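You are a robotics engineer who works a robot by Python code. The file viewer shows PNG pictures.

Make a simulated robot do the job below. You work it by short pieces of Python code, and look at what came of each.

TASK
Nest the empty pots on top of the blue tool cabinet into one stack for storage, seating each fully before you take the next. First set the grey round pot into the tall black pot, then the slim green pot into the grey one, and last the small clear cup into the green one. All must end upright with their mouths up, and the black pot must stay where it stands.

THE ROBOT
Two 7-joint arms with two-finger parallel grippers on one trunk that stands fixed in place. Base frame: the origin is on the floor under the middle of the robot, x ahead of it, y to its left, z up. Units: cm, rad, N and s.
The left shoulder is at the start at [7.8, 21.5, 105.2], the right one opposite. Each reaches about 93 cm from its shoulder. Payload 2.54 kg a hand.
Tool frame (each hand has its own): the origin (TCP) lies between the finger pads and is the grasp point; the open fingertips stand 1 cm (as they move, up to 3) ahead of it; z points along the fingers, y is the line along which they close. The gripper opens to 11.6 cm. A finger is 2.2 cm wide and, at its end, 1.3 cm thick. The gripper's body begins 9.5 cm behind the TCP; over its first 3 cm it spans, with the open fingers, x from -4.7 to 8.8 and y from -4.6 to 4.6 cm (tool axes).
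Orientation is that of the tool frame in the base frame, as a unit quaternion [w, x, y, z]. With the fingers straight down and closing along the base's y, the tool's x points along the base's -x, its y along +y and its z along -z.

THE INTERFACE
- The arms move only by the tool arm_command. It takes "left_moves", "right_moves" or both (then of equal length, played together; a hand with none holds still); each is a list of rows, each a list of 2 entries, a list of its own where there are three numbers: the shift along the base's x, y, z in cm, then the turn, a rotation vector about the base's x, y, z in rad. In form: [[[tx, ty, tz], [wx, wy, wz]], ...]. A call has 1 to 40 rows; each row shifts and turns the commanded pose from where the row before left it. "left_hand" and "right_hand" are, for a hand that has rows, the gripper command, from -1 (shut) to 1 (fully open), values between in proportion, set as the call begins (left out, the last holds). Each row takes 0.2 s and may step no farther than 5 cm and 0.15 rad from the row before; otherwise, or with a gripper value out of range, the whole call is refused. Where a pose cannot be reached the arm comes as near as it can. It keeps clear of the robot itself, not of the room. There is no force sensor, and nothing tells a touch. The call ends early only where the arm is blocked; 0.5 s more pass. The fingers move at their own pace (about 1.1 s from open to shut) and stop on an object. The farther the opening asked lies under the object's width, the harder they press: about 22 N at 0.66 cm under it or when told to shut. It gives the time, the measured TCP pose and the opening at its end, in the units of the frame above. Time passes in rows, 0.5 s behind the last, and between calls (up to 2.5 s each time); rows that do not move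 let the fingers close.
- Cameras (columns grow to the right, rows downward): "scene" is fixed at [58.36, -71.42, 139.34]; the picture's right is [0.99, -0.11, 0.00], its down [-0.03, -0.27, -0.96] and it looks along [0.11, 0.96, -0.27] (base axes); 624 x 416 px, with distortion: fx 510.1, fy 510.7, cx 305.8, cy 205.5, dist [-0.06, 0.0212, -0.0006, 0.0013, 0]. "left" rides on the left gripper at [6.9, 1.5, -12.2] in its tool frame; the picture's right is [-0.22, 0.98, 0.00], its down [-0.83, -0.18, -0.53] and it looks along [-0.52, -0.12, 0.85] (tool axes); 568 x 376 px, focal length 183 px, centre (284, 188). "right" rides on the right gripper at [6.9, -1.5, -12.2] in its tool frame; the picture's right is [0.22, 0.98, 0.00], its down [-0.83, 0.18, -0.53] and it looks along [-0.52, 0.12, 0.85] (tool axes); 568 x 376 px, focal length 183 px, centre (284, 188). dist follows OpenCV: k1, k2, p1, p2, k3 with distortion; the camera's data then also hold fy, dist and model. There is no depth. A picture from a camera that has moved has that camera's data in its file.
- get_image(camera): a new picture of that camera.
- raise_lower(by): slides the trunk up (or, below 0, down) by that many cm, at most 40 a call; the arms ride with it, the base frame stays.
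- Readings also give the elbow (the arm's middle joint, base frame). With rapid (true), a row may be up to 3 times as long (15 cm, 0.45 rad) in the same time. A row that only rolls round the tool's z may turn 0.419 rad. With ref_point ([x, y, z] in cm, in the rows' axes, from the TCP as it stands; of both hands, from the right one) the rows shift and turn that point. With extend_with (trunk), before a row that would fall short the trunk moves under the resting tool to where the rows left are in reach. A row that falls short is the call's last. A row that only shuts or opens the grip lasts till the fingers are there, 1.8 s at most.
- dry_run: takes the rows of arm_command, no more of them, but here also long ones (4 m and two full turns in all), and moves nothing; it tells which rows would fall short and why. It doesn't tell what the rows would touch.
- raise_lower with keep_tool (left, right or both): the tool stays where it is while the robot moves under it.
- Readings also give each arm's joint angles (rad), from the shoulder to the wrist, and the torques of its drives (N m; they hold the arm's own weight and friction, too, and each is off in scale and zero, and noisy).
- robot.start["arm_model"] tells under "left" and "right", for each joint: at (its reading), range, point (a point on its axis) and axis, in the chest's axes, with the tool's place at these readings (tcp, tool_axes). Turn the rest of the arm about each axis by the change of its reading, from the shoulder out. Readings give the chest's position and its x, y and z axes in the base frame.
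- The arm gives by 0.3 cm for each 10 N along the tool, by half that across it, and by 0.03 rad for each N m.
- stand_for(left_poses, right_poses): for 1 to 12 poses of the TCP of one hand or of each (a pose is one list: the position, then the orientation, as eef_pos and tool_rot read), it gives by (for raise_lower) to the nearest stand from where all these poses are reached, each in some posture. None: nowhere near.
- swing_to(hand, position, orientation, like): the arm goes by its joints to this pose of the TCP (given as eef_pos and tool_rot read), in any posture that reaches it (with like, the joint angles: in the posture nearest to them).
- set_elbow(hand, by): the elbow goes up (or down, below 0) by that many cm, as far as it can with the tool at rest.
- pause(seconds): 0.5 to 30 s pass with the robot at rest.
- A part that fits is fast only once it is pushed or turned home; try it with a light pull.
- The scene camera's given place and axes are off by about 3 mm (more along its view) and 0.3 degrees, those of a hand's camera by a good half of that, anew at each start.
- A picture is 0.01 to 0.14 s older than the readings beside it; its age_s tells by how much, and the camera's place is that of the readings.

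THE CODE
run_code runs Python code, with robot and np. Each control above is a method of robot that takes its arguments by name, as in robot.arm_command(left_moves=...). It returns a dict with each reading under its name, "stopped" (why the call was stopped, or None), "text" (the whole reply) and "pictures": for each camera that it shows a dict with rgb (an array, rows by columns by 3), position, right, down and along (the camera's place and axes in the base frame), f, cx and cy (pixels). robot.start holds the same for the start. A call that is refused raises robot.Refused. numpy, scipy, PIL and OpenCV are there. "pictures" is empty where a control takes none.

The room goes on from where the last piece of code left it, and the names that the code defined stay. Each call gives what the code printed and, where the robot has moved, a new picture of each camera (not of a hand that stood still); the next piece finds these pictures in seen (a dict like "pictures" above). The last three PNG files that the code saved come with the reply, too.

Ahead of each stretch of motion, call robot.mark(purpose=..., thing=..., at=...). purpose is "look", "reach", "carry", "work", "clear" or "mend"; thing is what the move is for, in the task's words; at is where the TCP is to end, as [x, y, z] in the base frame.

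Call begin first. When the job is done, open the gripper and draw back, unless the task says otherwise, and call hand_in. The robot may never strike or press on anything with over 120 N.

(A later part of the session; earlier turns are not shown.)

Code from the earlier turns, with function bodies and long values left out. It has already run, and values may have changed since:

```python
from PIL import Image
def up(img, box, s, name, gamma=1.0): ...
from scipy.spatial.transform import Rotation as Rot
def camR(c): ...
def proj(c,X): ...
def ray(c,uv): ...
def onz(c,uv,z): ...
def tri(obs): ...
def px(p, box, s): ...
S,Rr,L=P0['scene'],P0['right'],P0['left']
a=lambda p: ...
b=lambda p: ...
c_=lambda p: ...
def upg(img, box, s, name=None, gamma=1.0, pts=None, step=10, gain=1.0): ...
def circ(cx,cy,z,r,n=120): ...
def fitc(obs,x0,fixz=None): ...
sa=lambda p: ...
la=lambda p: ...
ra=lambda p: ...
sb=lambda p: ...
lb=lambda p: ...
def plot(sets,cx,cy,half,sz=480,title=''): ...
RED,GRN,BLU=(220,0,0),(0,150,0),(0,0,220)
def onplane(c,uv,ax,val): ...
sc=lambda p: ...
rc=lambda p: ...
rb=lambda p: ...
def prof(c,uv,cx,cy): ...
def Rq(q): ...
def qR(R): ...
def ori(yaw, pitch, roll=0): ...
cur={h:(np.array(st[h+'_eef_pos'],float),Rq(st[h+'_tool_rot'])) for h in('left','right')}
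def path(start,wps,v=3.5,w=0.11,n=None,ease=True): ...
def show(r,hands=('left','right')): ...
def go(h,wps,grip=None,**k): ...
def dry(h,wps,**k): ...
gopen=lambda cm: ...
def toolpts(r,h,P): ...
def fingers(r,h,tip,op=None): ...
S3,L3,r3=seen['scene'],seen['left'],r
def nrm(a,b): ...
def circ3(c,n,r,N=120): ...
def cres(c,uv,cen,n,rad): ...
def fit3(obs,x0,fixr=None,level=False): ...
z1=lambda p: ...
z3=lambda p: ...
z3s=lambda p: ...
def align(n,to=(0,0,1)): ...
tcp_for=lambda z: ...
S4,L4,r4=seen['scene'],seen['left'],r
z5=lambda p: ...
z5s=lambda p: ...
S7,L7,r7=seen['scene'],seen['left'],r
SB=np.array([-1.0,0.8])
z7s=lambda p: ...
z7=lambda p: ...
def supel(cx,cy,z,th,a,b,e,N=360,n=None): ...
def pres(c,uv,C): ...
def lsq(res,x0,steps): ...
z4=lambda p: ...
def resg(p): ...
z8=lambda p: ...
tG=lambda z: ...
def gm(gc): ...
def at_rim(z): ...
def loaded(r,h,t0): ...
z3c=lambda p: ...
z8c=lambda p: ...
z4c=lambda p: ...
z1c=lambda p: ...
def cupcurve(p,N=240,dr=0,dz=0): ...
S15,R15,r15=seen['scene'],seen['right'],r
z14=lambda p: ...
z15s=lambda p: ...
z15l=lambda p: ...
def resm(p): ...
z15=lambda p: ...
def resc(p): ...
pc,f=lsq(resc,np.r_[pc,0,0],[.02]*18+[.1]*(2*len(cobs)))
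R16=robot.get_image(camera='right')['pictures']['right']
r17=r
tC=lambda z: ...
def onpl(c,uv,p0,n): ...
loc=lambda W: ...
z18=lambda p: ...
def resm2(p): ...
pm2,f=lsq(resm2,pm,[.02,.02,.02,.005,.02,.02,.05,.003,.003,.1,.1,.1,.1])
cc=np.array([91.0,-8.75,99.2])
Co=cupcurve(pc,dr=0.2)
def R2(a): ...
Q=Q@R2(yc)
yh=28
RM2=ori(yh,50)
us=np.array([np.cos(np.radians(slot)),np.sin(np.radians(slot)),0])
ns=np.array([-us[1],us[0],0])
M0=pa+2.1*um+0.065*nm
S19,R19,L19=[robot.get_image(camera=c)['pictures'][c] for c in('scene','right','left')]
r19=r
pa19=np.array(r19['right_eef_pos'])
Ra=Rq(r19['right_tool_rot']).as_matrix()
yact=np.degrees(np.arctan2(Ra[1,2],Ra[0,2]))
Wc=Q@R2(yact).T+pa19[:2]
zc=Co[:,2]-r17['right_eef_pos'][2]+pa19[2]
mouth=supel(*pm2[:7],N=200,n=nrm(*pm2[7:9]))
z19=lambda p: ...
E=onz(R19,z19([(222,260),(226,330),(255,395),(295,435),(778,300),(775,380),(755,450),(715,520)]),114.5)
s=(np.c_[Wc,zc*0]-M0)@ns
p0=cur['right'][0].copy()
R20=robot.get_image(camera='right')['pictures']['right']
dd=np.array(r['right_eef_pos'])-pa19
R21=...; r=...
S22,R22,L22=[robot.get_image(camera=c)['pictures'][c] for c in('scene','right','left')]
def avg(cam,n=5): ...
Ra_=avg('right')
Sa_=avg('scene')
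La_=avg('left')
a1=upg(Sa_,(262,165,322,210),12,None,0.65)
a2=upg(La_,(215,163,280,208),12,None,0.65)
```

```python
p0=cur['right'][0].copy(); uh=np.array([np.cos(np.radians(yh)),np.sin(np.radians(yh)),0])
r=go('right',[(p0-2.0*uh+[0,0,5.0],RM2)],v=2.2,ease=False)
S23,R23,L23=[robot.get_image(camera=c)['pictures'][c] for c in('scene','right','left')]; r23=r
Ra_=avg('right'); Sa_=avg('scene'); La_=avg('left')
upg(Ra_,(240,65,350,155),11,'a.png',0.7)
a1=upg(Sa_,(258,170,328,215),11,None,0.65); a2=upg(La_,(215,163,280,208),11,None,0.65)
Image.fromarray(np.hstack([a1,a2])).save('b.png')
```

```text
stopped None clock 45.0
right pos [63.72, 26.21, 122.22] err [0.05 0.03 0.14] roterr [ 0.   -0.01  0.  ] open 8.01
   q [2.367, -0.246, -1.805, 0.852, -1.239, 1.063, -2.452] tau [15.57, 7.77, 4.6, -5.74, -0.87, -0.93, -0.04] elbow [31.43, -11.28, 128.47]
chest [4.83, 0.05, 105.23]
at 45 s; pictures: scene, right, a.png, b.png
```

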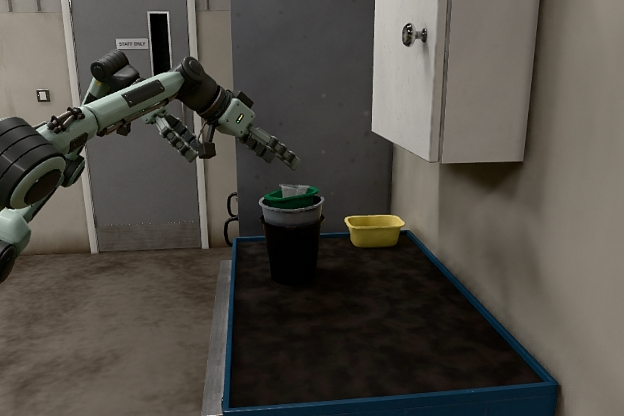

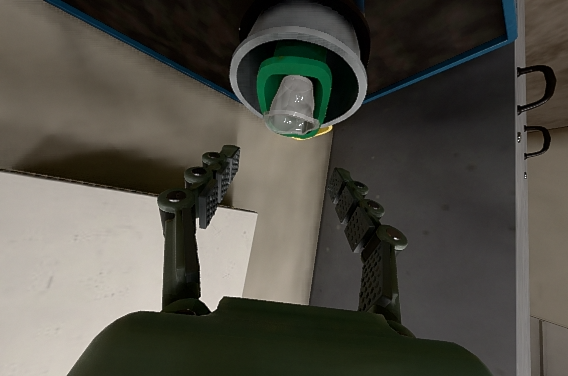

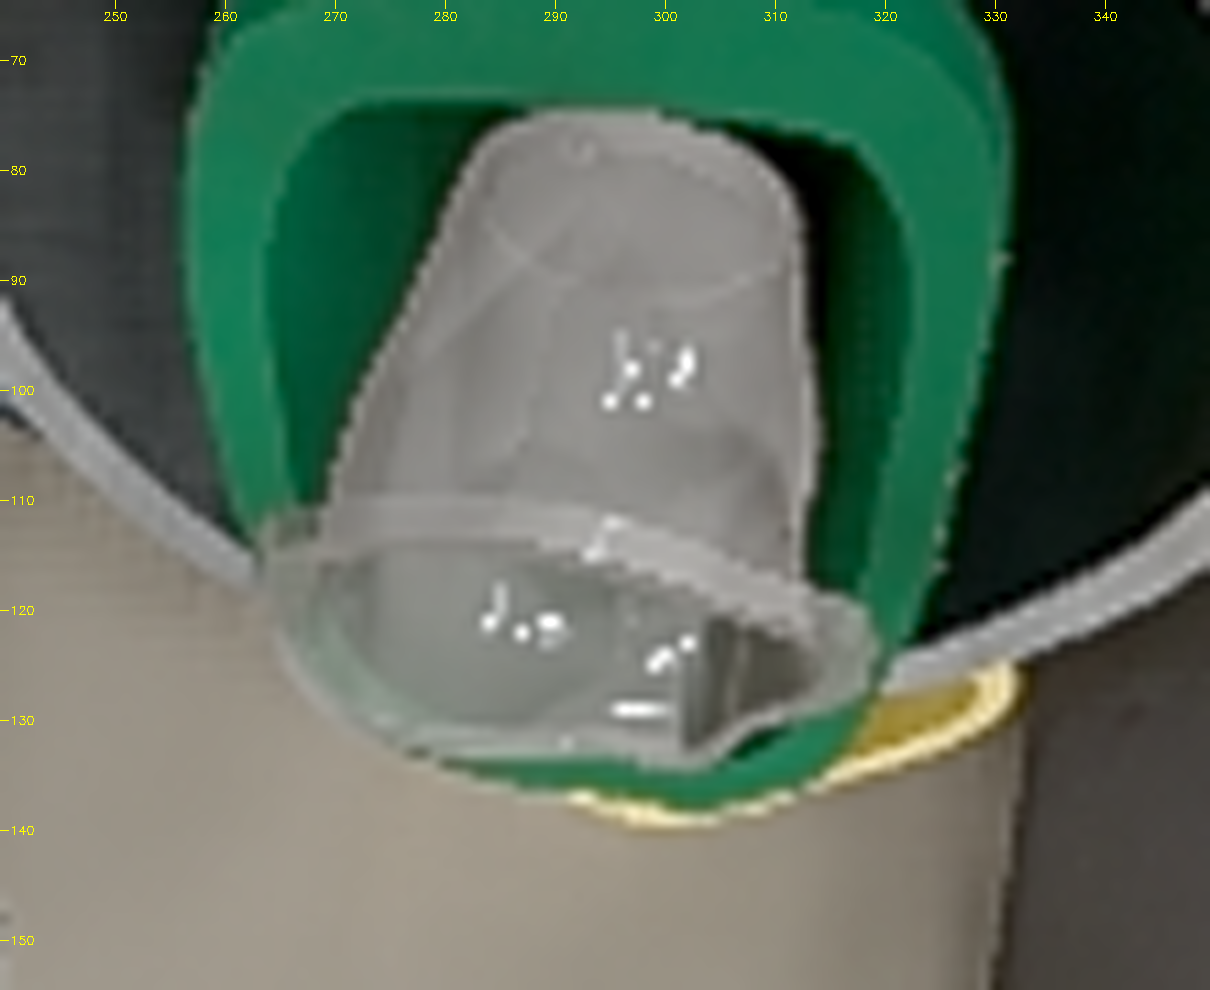

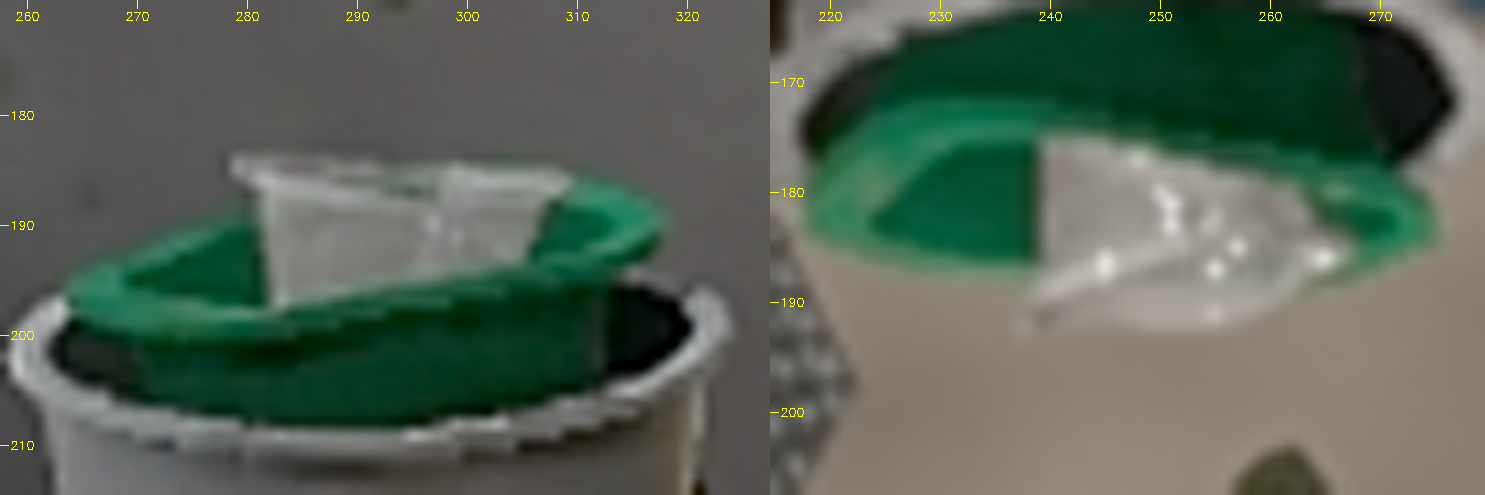

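```python
C0=cupcurve(pc)-[pc[0],pc[1],pc[2]]
B0=circ(90.95-pc[0],-8.6-pc[1],95.85-pc[2],1.62,80)
def cuppose(p,P): return (Rot.from_rotvec([p[3],p[4],0])*Rot.from_euler('z',p[5])).apply(P)+p[:3]
z23=lambda p:px(p,(240,65),11)
rim23=z23([(275,575),(320,540),(400,525),(500,522),(600,537),(700,570),(790,610),(850,645),(830,690),(750,725),(700,755),(600,745),(480,745),(390,725),(310,660)])
base23=z23([(478,165),(520,120),(600,108),(700,125),(780,175),(790,240),(700,297),(600,292),(520,255)])
z23s=lambda p:px(p,(258,170),11); z23l=lambda p:px(p,(215,163),11)
rim23s=z23s([(237,163),(280,160),(370,168),(460,170),(565,180),(520,197),(440,203),(350,190),(280,178)])-SB
rim23l=z23l([(262,320),(330,280),(420,252),(500,240),(570,250),(530,290),(470,320),(370,320)])
z22=lambda p:px(p,(240,115),12)
rim22=z22([(185,585),(260,600),(400,610),(550,640),(700,670),(850,700),(920,705),(700,715),(560,700),(400,695),(290,660)])
def resp(p):
    Cw=cuppose(p,C0); return np.r_[pres(R23,rim23,Cw),pres(R23,base23,cuppose(p,B0)),pres(S23,rim23s+[0,-1.0],Cw),np.array(pres(L23,rim23l+[0.3,0.8],Cw))*.7,np.array(pres(R22,rim22,Cw))*.7]
pp,f=lsq(resp,[67.3,28,115.5,-0.1,0.1,np.radians(30)],[.02,.02,.02,.005,.005,.01])
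print(pp,np.degrees(pp[3:]),'tilt',np.degrees(np.hypot(pp[3],pp[4])),np.sqrt(np.mean(f**2)))
ax=Rot.from_rotvec([pp[3],pp[4],0]).apply([0,0,1]); print('lean along, across',np.degrees(ax@us),np.degrees(ax@ns))
Cw=cuppose(pp,C0); print('rim z',Cw[:,2].min(),Cw[:,2].max(),'base',cuppose(pp,B0).mean(0),'centre along/across',(pp[:3]-M0)@us,(pp[:3]-M0)@ns)
upg(Ra_,(240,65,350,155),9,'a.png',0.7,pts=[(proj(R23,Cw),(255,0,0)),(proj(R23,cuppose(pp,B0)),(255,0,0)),(proj(R23,mouth),(255,255,0))])
a1=upg(Sa_,(258,170,328,215),11,None,0.65,pts=[(proj(S23,Cw)+SB+[0,1],(255,0,0))]); a2=upg(La_,(215,163,280,208),11,None,0.65,pts=[(proj(L23,Cw)-[.3,.8],(255,0,0))])
Image.fromarray(np.hstack([a1,a2])).save('b.png')
```

```text
[ 67.5   28.14 115.56  -0.12   0.12   0.68] [-6.89  6.76 39.07] tilt 9.648665669424304 0.6490757073368236
lean along, across 9.561350792573805 0.894763030516975
rim z 115.1079995971069 115.95846235421982 base [ 66.86  27.71 111.4 ] centre along/across 0.38060503573678894 0.041202171995386165
at 45 s; pictures: a.png, b.png
```

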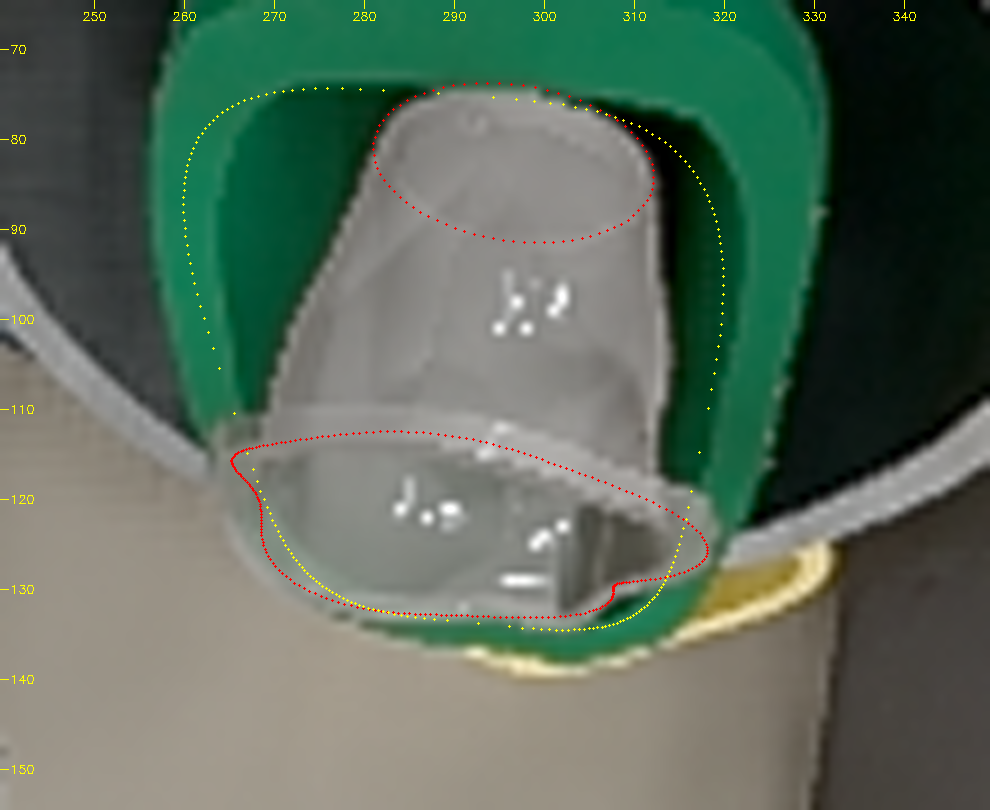

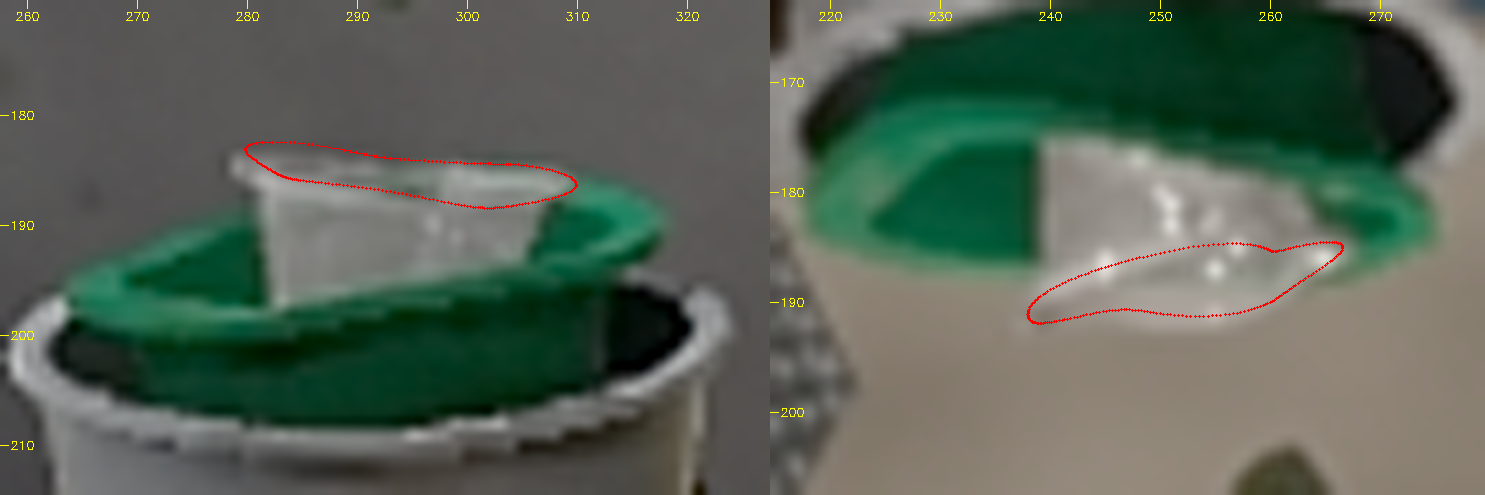

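```python
z16=lambda p:px(p,(215,100),5)
F={}
F['dot']=tri([(R15,z15((522,122))),(R16,z16((371,111)))])
F['B']=tri([(R15,z15((572,778))),(R16,z16((402,406))),(S,sc((660,202))-SB),(L3,z3c((712,660)))])
F['B2']=tri([(R15,z15((572,778))),(R16,z16((402,406))),(S,sc((660,202))-SB)])
F['A']=tri([(R15,z15((818,625))),(R16,z16((520,375))),(S,sc((270,175))-SB)])
F['D']=tri([(R15,z15((146,490))),(R16,z16((182,305)))])
for k,v in F.items(): print(k,v)
O=np.array([pc[0],pc[1],pc[2]])
feat=[('dot',R23,z23((585,150))),('B2',R23,z23((690,765))),('A',R23,z23((876,650))),('D',R23,z23((258,545))),('B2',R22,z22((700,718))),('A',R22,z22((938,695))),('D',R22,z22((168,572)))]
def resp2(p):
    return np.r_[resp(p)*0.7,np.concatenate([(proj(c,cuppose(p,F[k][0]-O))[0]-uv)*1.5 for k,c,uv in feat])]
pp2,f=lsq(resp2,pp,[.02,.02,.02,.005,.005,.01]); print(pp2,np.degrees(pp2[3:]),f[-14:]/1.5)
ax=Rot.from_rotvec([pp2[3],pp2[4],0]).apply([0,0,1]); print('lean along, across',np.degrees(ax@us),np.degrees(ax@ns))
for k in('A','D','B2'): print(k,cuppose(pp2,F[k][0]-O))
# body width just under the lip, from several sides
for nm_,c,pts in (('L start',L,lb([(358,795),(497,805)])),('L7',L7,z7([(538,655),(640,668)])),('L4',L4,z4c([(400,815),(560,835)])),('L3',L3,z3c([(125,268),(665,570)])),('R16',R16,z16([(220,285),(485,325)]))):
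    d=cc-np.array(c['position']); d[2]=0; d/=np.linalg.norm(d); t=np.array([-d[1],d[0],0])
    W=onpl(c,pts,cc,d); s=(W-cc)@t
    print(nm_,'dir',round(np.degrees(np.arctan2(t[1],t[0]))%180),'body',round(abs(s[1]-s[0]),2),s,W[:,2])
```

```text
dot (array([87.87, -8.91, 97.28]), [array([-0.61, -0.11]), array([0.77, 0.13])])
B (array([ 93.74,  -7.25, 100.3 ]), [array([-1.06,  0.59]), array([-0.16, -1.05]), array([-0.48, -0.66]), array([ 0.79, -0.22])])
B2 (array([ 93.84,  -7.19, 100.24]), [array([-0.6 ,  0.51]), array([ 0.39, -1.32]), array([-0.1 , -0.58])])
A (array([ 90.08,  -5.66, 100.  ]), [array([-1.24,  1.45]), array([ 0.92, -2.63]), array([-0.24, -0.65])])
D (array([ 88.58, -11.23, 100.49]), [array([0.07, 0.03]), array([-0.1 , -0.03])])
[ 67.82  28.35 115.23  -0.09   0.12   0.63] [-4.89  6.62 35.93] [ 0.67  1.39 -0.52  0.5   0.65  0.21  0.11 -0.06  0.08 -0.02  0.34 -1.29 -2.2   1.89]
lean along, across 8.182632248256047 -0.5371635035393825
A [ 65.26  30.31 115.28]
D [ 67.38  24.96 115.99]
B2 [ 69.19  31.27 114.99]
L start dir 65 body 4.39 [-2.49  1.9 ] [98.35 98.08]
L7 dir 51 body 4.63 [-2.52  2.11] [98.25 98.74]
L4 dir 52 body 4.28 [-2.07  2.21] [98.31 98.84]
L3 dir 41 body 4.62 [-2.25  2.38] [98.08 99.59]
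R16 dir 91 body 4.77 [-2.28  2.49] [99.36 99.23]
at 45 s; pictures: none, as the robot has not moved
```

```python
RG3=ori(28.5,45); uh=np.array([np.cos(np.radians(28.5)),np.sin(np.radians(28.5)),0])
g3=np.array([66.0,27.33,117.38])
rr=dry('right',[(g3,RG3),(g3+[0.8,-1.2,0],ori(64,54))],v=2,w=0.12)
if 'every row is in reach' in rr['text']:
    robot.mark(purpose='mend',thing='small clear cup',at=[float(x) for x in g3])
    r=go('right',[(g3+[-0.03,0.08,0.08],RG3)],v=1.8)
    R24=robot.get_image(camera='right')['pictures']['right']; S24=robot.get_image(camera='scene')['pictures']['scene']; r24=r
    ppm=(pp+pp2)/2; ppm[5]=np.radians(33)
    upg(R24['rgb'],(215,95,365,205),8,'a.png',0.65,pts=[(proj(R24,cuppose(ppm,C0)),(255,0,0)),(proj(R24,fingers(r24,'right',2.6,5.6)),(0,255,255))])
    upg(S24['rgb'],(255,160,335,215),11,'b.png',0.65)
```

```text
11 right hand would fall short: row 9, 10 (row 9: joint 7 at its end (1 is at the shoulder); short by 0.1 cm and 0.052 rad; another posture of the arm reaches the last pose; with extend_with the robot looks for a place from which the rows are in reach)
at 45 s; pictures: scene
```

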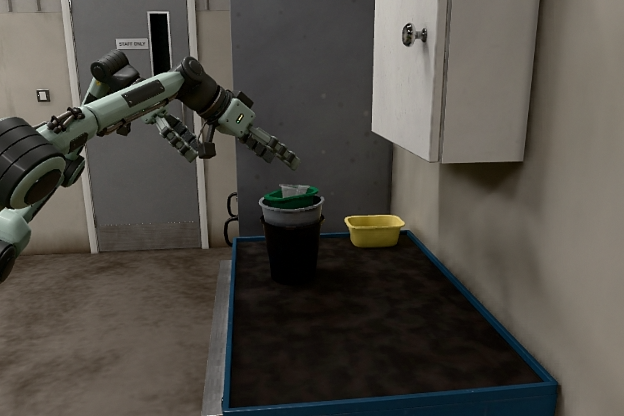

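```python
for y0,y1,pt in ((22,54,54),(21,55,54),(22,56,52),(20,52,54)):
    print(y0,y1,pt,end=': '); rr=dry('right',[(g3+[0,0.1,0],ori(y0,pt-9)),(g3+[0.5,-0.9,0],ori(y1,pt))],v=2,w=0.12)
```

```text
22 54 54: 10 every row is in reach
21 55 54: 10 every row is in reach
22 56 52: 10 every row is in reach
20 52 54: 10 every row is in reach
at 45 s; pictures: scene
```

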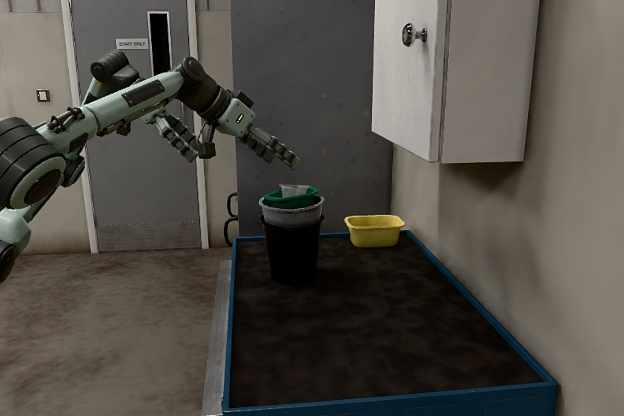

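```python
ppm=(pp+pp2)/2; ppm[5]=np.radians(33)
Co0=cupcurve(pc,dr=0.2)-O
Cw=cuppose(ppm,Co0)
y0=23; RG3=ori(y0,44); uh=np.array([np.cos(np.radians(y0)),np.sin(np.radians(y0)),0]); nh=np.array([-uh[1],uh[0],0])
al,lt=Cw@uh,Cw@nh; iA=lt.argmax(); a0=al[iA]
selw=np.abs(al-a0)<0.8; ltm=(lt[selw].max()+lt[selw].min())/2; print('width',np.ptp(lt[selw]),Cw[iA])
K=(a0+0.15)*uh+ltm*nh+[0,0,114.75]
g3=K-RG3.apply([1.1,0,2.6]); print(K,g3)
robot.mark(purpose='mend',thing='small clear cup',at=[float(x) for x in g3])
r=go('right',[(g3+[-0.03,0.1,0.08],RG3)],v=1.8)
R24=robot.get_image(camera='right')['pictures']['right']; S24=robot.get_image(camera='scene')['pictures']['scene']; r24=r
upg(R24['rgb'],(215,95,365,205),8,'a.png',0.65,pts=[(proj(R24,cuppose(ppm,C0)),(255,0,0)),(proj(R24,fingers(r24,'right',2.6,5.6)),(0,255,255))])
upg(S24['rgb'],(255,160,335,215),11,'b.png',0.65)
```

```text
width 5.680437652977819 [ 65.38  30.45 115.62]
[ 66.63  27.89 114.75] [ 65.7   27.5  117.38]
stopped None clock 46.4
right pos [65.65, 27.37, 117.38] err [-0.02 -0.23 -0.08] roterr [ 0. -0.  0.] open 8.01
   q [2.269, -0.394, -1.836, 0.623, -1.225, 1.171, -2.477] tau [15.77, 8.15, 4.15, -5.14, -0.62, -0.69, -0.1] elbow [32.42, -6.56, 125.17]
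chest [4.81, 0.04, 105.23]
at 46 s; pictures: scene, right, a.png, b.png
```

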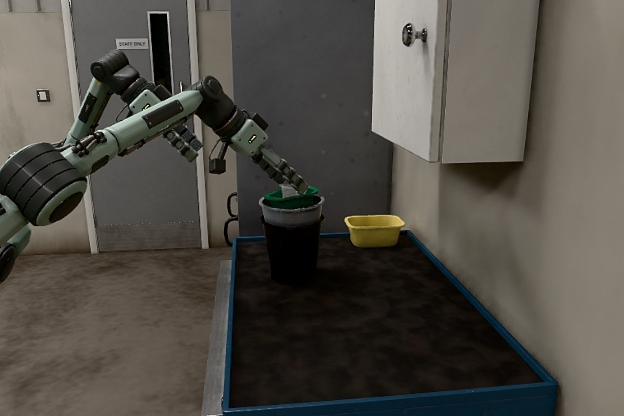

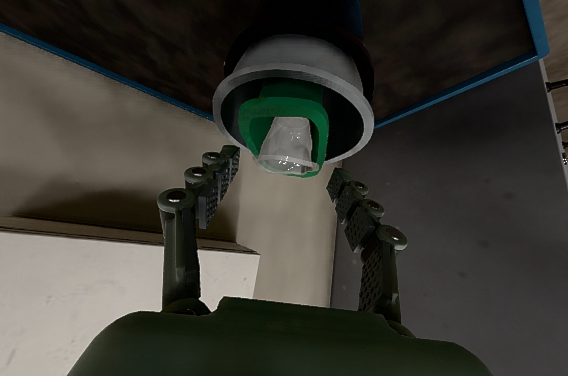

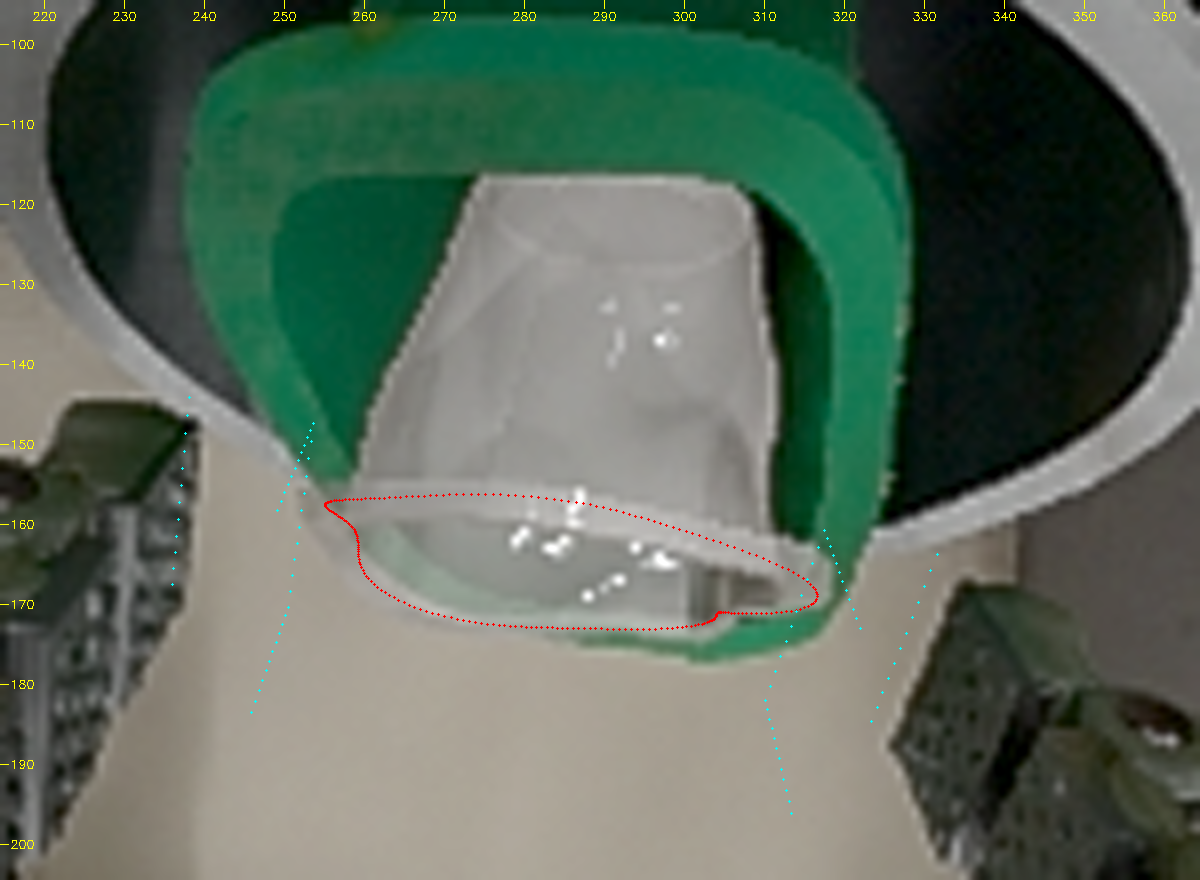

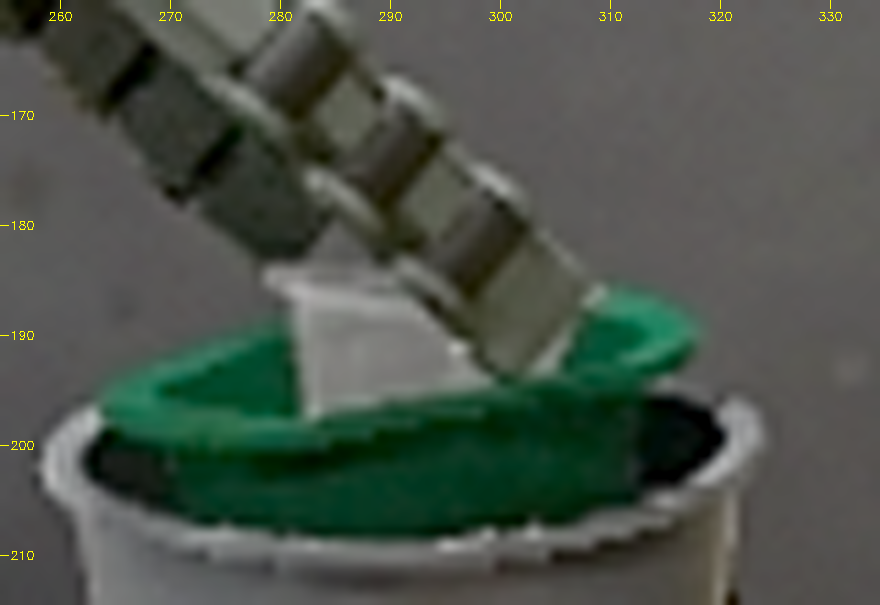

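```python
r=robot.arm_command(right_moves=[[[0,0,0],[0,0,0]]],right_hand=gopen(5.25)); show(r,('right',))
R25=robot.get_image(camera='right')['pictures']['right']; S25=robot.get_image(camera='scene')['pictures']['scene']; r25=r
upg(R25['rgb'],(215,95,365,205),8,'a.png',0.65,pts=[(proj(R25,cuppose(ppm,C0)),(255,0,0))])
upg(S25['rgb'],(255,160,335,215),11,'b.png',0.65)
```

```text
stopped None clock 47.3
right pos [65.66, 27.4, 117.36] err [-0.01 -0.2  -0.1 ] roterr [ 0. -0.  0.] open 5.43
   q [2.269, -0.396, -1.836, 0.62, -1.225, 1.171, -2.48] tau [16.68, 8.41, 3.89, -4.81, -0.77, -0.79, -0.05] elbow [32.16, -6.39, 124.96]
chest [4.82, 0.04, 105.23]
at 47 s; pictures: scene, right, a.png, b.png
```

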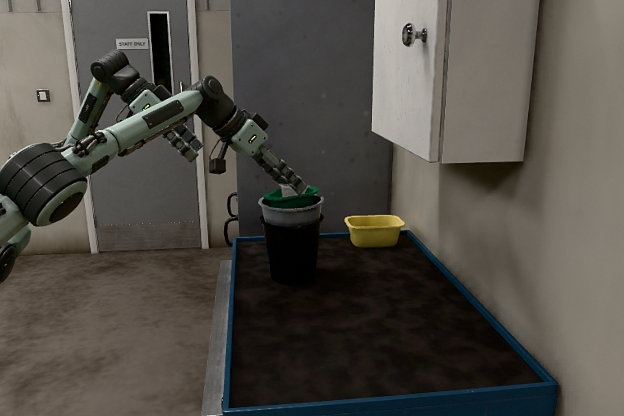

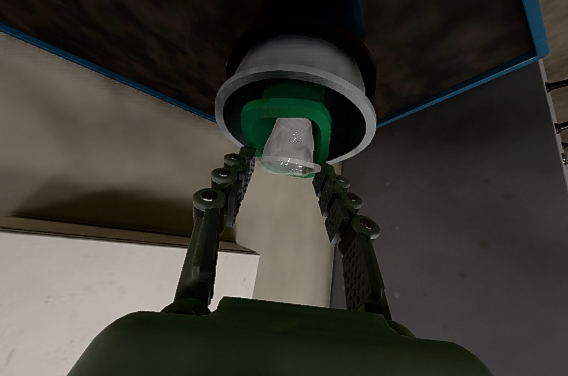

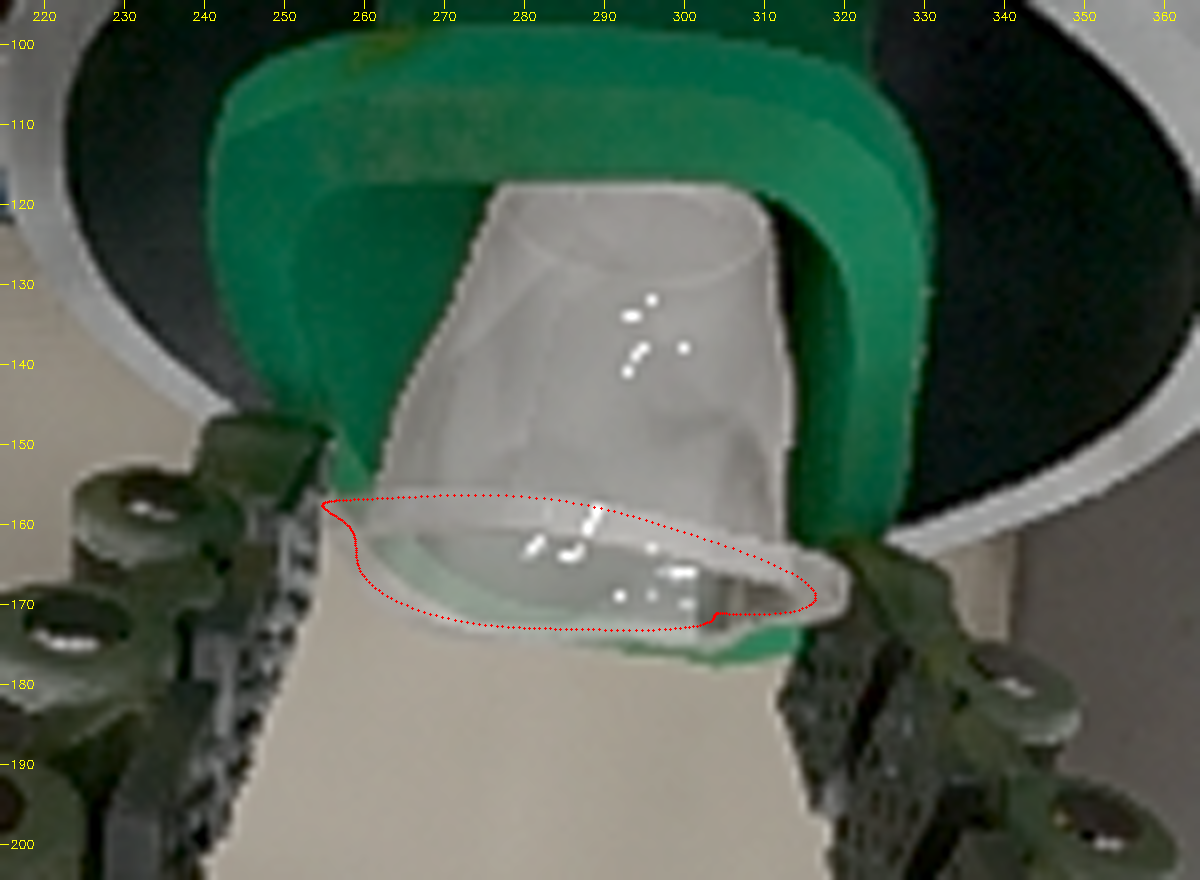

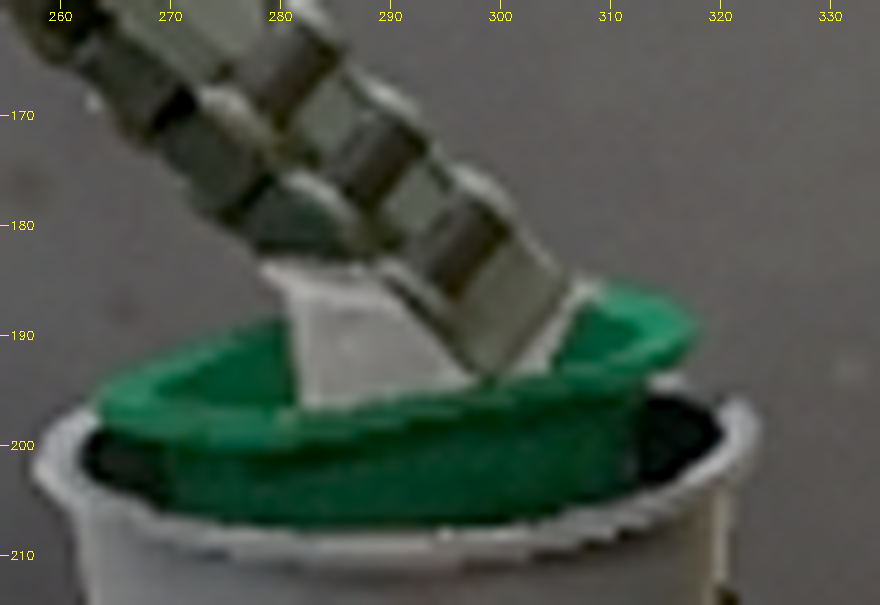

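```python
z24=lambda p:px(p,(215,95),8)
for nm_,c,pts in (('R24',R24,[(272,260),(280,340),(310,410),(345,465),(832,300),(832,400),(826,500)]),('R25',R25,[(292,265),(300,345),(330,415),(368,475),(853,310),(853,400),(848,500)])):
    E=onz(c,z24(pts),114.4); print(nm_,np.c_[(E-M0)@us,(E-M0)@ns].T)
pg_=ppm.copy(); pg_[:3]+=0.22*nh+[0,0,0.03]
Rc=Rot.from_rotvec([pg_[3],pg_[4],0])*Rot.from_euler('z',pg_[5])
pa=np.array(r25['right_eef_pos']); Ra=Rq(r25['right_tool_rot'])
Rct=Rot.from_euler('z',33+32,degrees=True); D=Rct*Rc.inv(); Rt=D*Ra
Wl=Rct.apply(Co0); lt=Wl@ns; midl=(lt.max()+lt.min())/2; print('flange width',np.ptp(lt),'mid',midl)
cen_t=M0+0.1*us+(0.22-0.6*midl)*ns
tcp_t=cen_t+D.apply(pa-pg_[:3]); 
Kz=min(Rt.apply([1.1,s*2.8,2.6])[2] for s in(-1,1)); Kz2=max(Rt.apply([1.1,s*2.8,2.6])[2] for s in(-1,1))
tcp_t[2]=114.6-Kz; print('tcp',tcp_t,'K spread',Kz,Kz2,'cup z',tcp_t[2]-D.apply(pa-pg_[:3])[2], 'centre now',(pg_[:3]-M0)@us,(pg_[:3]-M0)@ns)
m=Rt.as_matrix(); print('yaw',np.degrees(np.arctan2(m[1,2],m[0,2])),'pitch',np.degrees(np.arccos(-m[2,2])),'roll',np.degrees(np.arcsin(m[2,1])))
ims=[plot([(np.c_[Wl@us,Wl@ns][::3]-[0,0.6*midl],RED),(supel(0,0,0,0,5.1,2.68,3.9,N=80),GRN)],0,0,6)]
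Image.fromarray(np.hstack(ims)).save('a.png')
```

```text
R24 [[-3.81 -2.42 -0.97  0.36 -3.68 -1.98  0.25]
 [-2.02 -2.42 -2.57 -2.56  2.92  2.98  3.  ]]
R25 [[-3.75 -2.36 -0.9   0.56 -3.56 -2.02  0.18]
 [-1.82 -2.2  -2.33 -2.31  3.11  3.19  3.25]]
flange width 5.660966517233991 mid -0.055087847406076085
tcp [ 66.    25.96 117.18] K spread -2.5808082261068566 -2.3153756435964863 cup z 115.59788200510403 centre now 0.638665863761834 0.2269296843348958
yaw 57.39386292929889 pitch 52.73859846624256 roll 2.716761967811117
at 47 s; pictures: a.png
```

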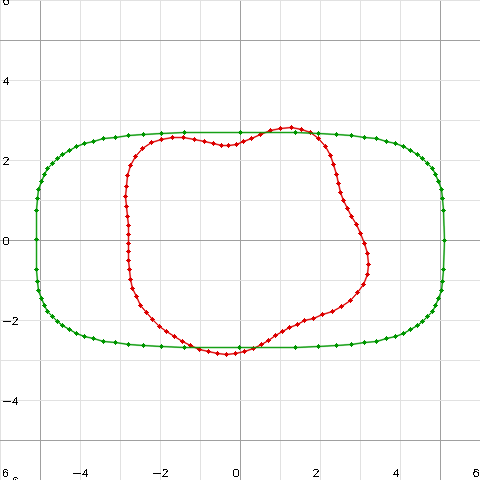

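```python
Rct=Rot.from_euler('z',62,degrees=True); D=Rct*Rc.inv(); Rt=D*Ra
Wl=Rct.apply(Co0); lt=Wl@ns; midl=(lt.max()+lt.min())/2; print('flange width',np.ptp(lt),'mid',midl)
cen_t=M0+0.15*us+(0.25-0.7*midl)*ns
def tcp_for_cup(Dm,cen,zk):
    t=cen+Dm.apply(pa-pg_[:3]); t[2]=zk-min((Dm*Ra).apply([1.1,s*2.8,2.6])[2] for s in(-1,1)); return t
D1=Rot.from_euler('z',40,degrees=True)*Rc.inv()
bias=np.array([-0.05,0.12,0.07])
wps=[(tcp_for_cup(D1,M0+0.3*us+0.25*ns,115.15)+bias,D1*Ra),(tcp_for_cup(D,cen_t,114.85)+bias,Rt)]
print([w[0] for w in wps])
rr=dry('right',wps,v=1.0,w=0.1)
if 'every row is in reach' in rr['text']:
    robot.mark(purpose='mend',thing='small clear cup',at=[float(x) for x in tcp_for_cup(D,cen_t,114.6)])
    r=go('right',wps,v=1.0,w=0.1)
    R26,S26,L26=[robot.get_image(camera=c)['pictures'][c] for c in('right','scene','left')]; r26=r
    def cupnow(r,P):
        Rn=Rq(r['right_tool_rot'])*Ra.inv(); return np.array(r['right_eef_pos'])+Rn.apply(cuppose(pg_,P)-pa)
    Cn=cupnow(r,Co0); s=(Cn-M0)@ns; print('flange across',s.min(),s.max(),'z',Cn[:,2].min(),Cn[:,2].max())
    Cd=Cn.copy(); Cd[:,2]=114.4
    upg(R26['rgb'],(225,100,375,205),8,'a.png',0.65,pts=[(proj(R26,Cn),(0,0,255)),(proj(R26,Cd),(255,255,0))])
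    a1=upg(S26['rgb'],(258,160,328,215),10,None,0.65); a2=upg(L26['rgb'],(215,160,285,215),10,None,0.65)
    Image.fromarray(np.hstack([a1,a2])).save('b.png')
```

```text
flange width 5.575097361795072 mid -0.07851666931659085
[array([ 65.3 ,  26.89, 117.8 ]), array([ 65.84,  26.21, 117.5 ])]
8 every row is in reach
stopped None clock 49.3
right pos [66.03, 26.0, 117.55] err [ 0.19 -0.21  0.05] roterr [ 0. -0. -0.] open 5.43
   q [2.115, -0.07, -1.634, 0.955, -1.185, 0.881, -2.934] tau [18.64, 4.96, 7.47, -3.14, -0.28, -1.25, -0.04] elbow [37.39, -16.97, 123.34]
chest [4.82, 0.04, 105.23]
flange across -2.7256793635718215 2.8465094346565922 z 115.71353518471412 116.23074237544269
at 49 s; pictures: scene, right, a.png, b.png
```

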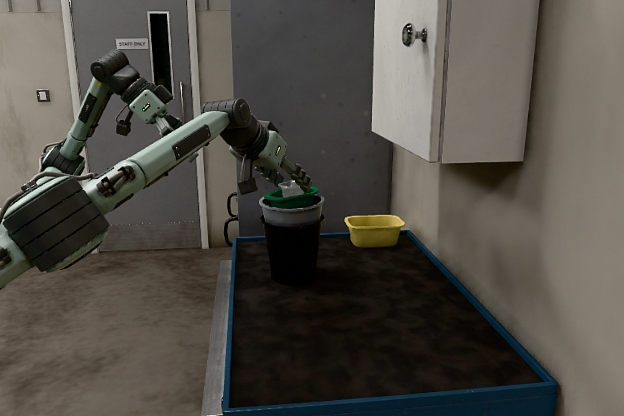

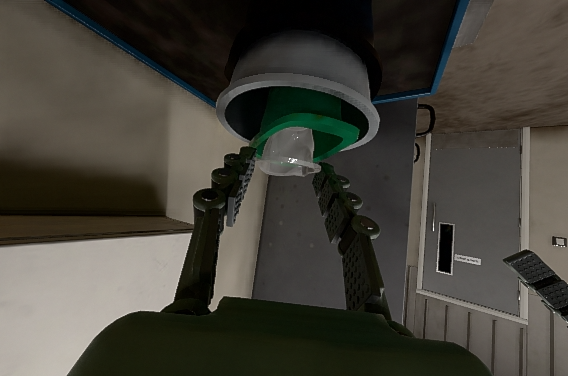

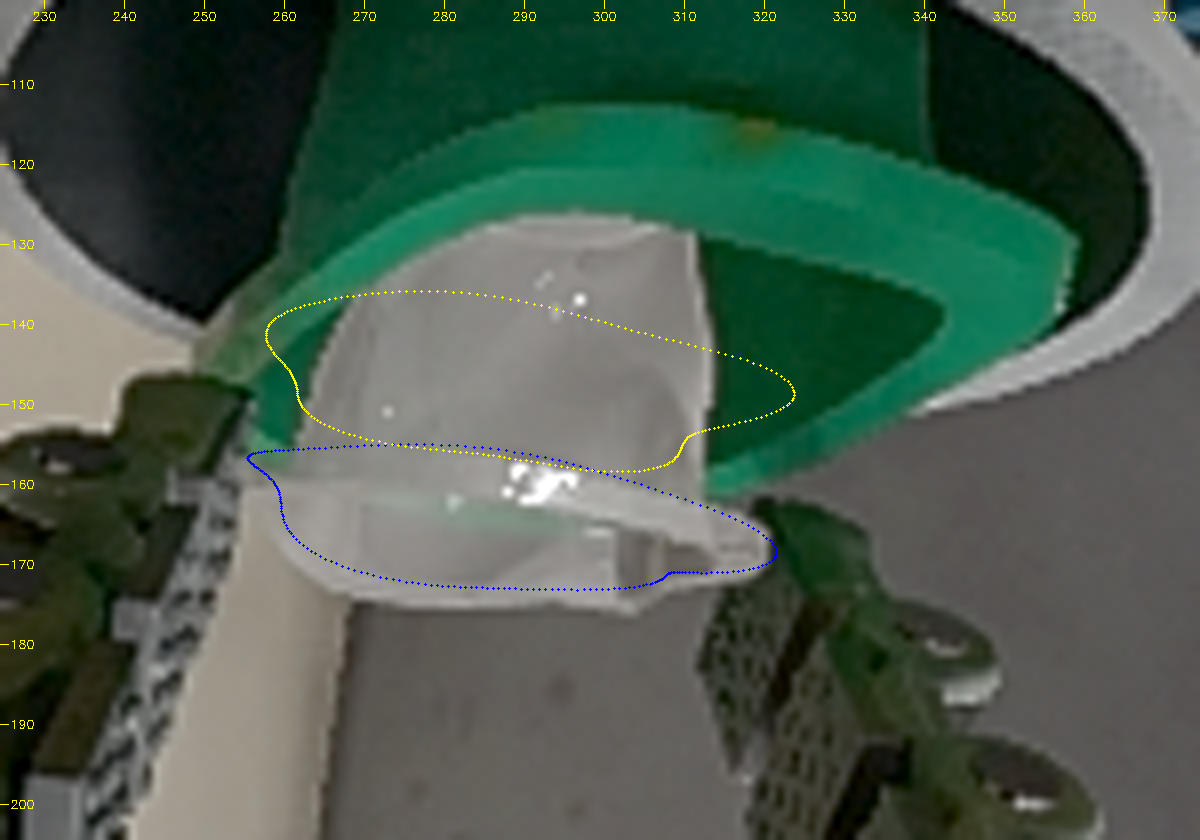

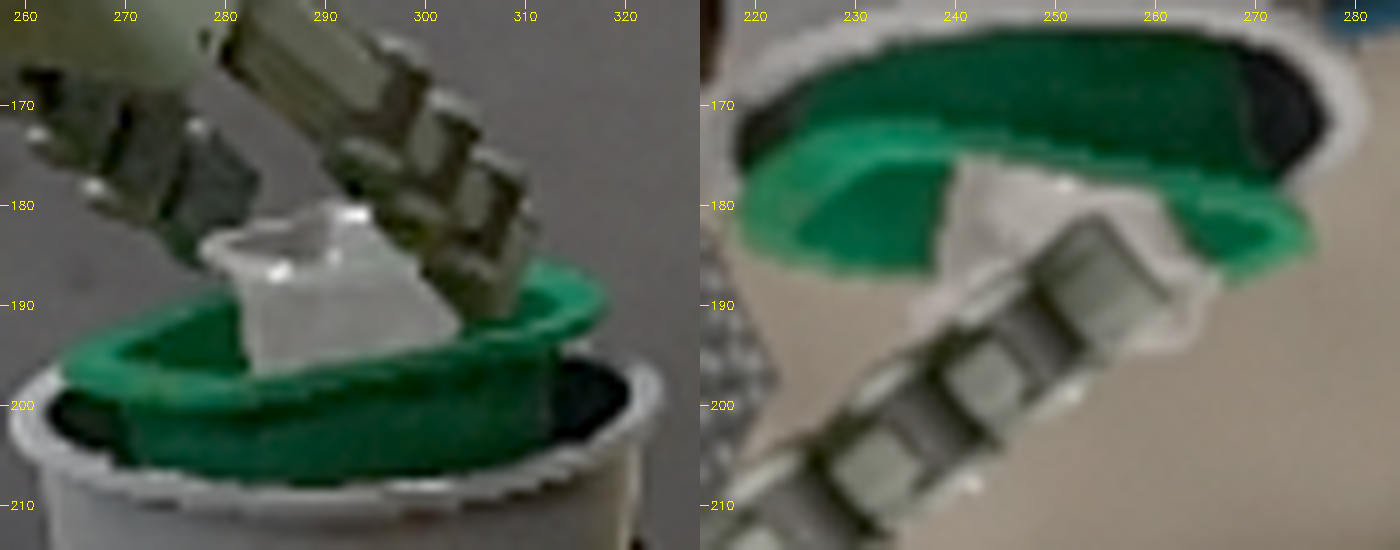

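```python
z26=lambda p:px(p,(225,100),8)
E=onz(R26,z26([(252,420),(275,365),(330,312),(400,262),(470,225),(945,320),(915,355),(850,398),(780,438),(715,468)]),114.4)
print('edges',np.c_[(E-M0)@us,(E-M0)@ns].T)
m=Rq(r26['right_tool_rot']).as_matrix(); ya=np.arctan2(m[1,2],m[0,2]); ua=np.array([np.cos(ya),np.sin(ya),0])
for k,uv in (('A',(772,550)),('B2',(628,612))):
    Pm=cupnow(r26,F[k][0]-O); Wp=onpl(R26,z26([uv]),Pm,ua)[0]
    print(k,'model',(Pm-M0)@us,(Pm-M0)@ns,Pm[2],'seen',(Wp-M0)@us,(Wp-M0)@ns,Wp[2])
Pm=Cn[((Cn-M0)@ns).argmin()]; print('D model',(Pm-M0)@us,(Pm-M0)@ns,Pm[2],proj(R26,Pm))
Ra_=avg('right'); upg(Ra_,(240,125,340,185),13,'a.png',0.7,pts=[(proj(R26,Pm),(255,0,0))])
```

```text
edges [[ 3.69  1.13 -1.02 -2.74 -3.89 -4.61 -3.73 -2.27 -0.53  1.17]
 [-2.16 -2.38 -2.26 -2.03 -1.75  2.52  2.84  3.1   3.31  3.39]]
A model -1.7977571968163857 2.665606389612048 115.8856647030827 seen -1.7945340589218992 2.6526498427890415 116.05221656238515
B2 model 2.2544852934032784 2.634629907878128 116.14891710284552 seen 2.1912580684240157 2.888794181251347 116.26057572766811
D model -0.21219549038074498 -2.7256793635718215 115.81593768085214 [[255.8  156.38]]
at 49 s; pictures: a.png
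```

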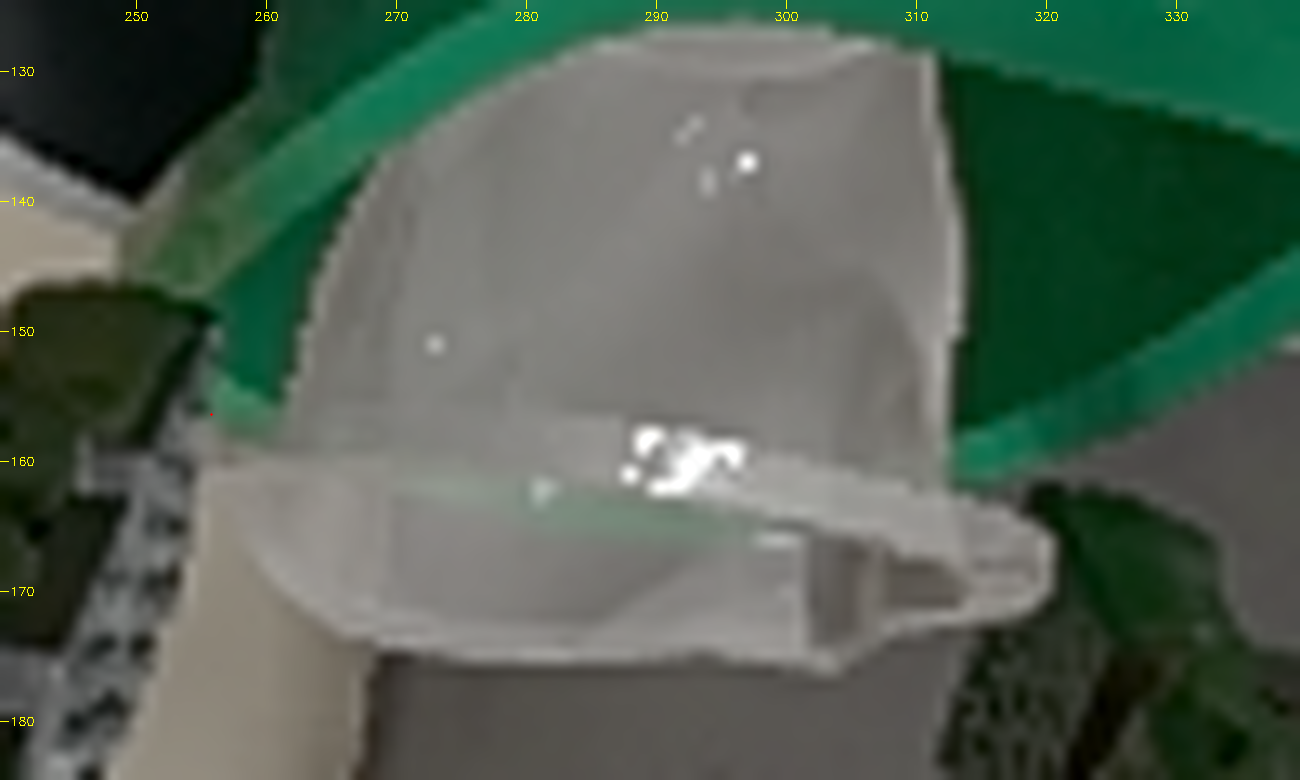

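```python
p0=cur['right'][0].copy()
r=go('right',[(p0+0.27*ns+[0,0,-0.3],Rt)],n=1)
R27,S27,L27=[robot.get_image(camera=c)['pictures'][c] for c in('right','scene','left')]; r27=r
dd=np.array(r['right_eef_pos'])-np.array(r26['right_eef_pos']); print('moved',dd@us,dd@ns,dd[2])
Cn=cupnow(r,Co0); s=(Cn-M0)@ns; print('flange across',s.min(),s.max(),'z',Cn[:,2].min(),Cn[:,2].max())
Cd=Cn.copy(); Cd[:,2]=114.55
upg(avg('right'),(225,100,375,205),8,'a.png',0.65,pts=[(proj(R27,Cn),(0,0,255)),(proj(R27,Cd),(255,255,0))])
a1=upg(S27['rgb'],(258,160,328,215),10,None,0.65); a2=upg(L27['rgb'],(215,160,285,215),10,None,0.65)
Image.fromarray(np.hstack([a1,a2])).save('b.png')
```

```text
stopped None clock 50.0
right pos [65.77, 26.4, 117.19] err [ 0.1  -0.02 -0.01] roterr [ 0.   -0.   -0.01] open 5.43
   q [2.117, -0.068, -1.641, 0.97, -1.192, 0.873, -2.916] tau [18.76, 4.09, 7.91, -3.3, -0.16, -1.15, -0.08] elbow [37.39, -16.97, 123.34]
chest [4.82, 0.03, 105.23]
moved 0.05959610764456847 0.4733374102620862 -0.35999999999999943
flange across -2.259549480420823 3.3071499349308815 z 115.35104098313009 115.86405229542076
at 50 s; pictures: scene, a.png, b.png
```

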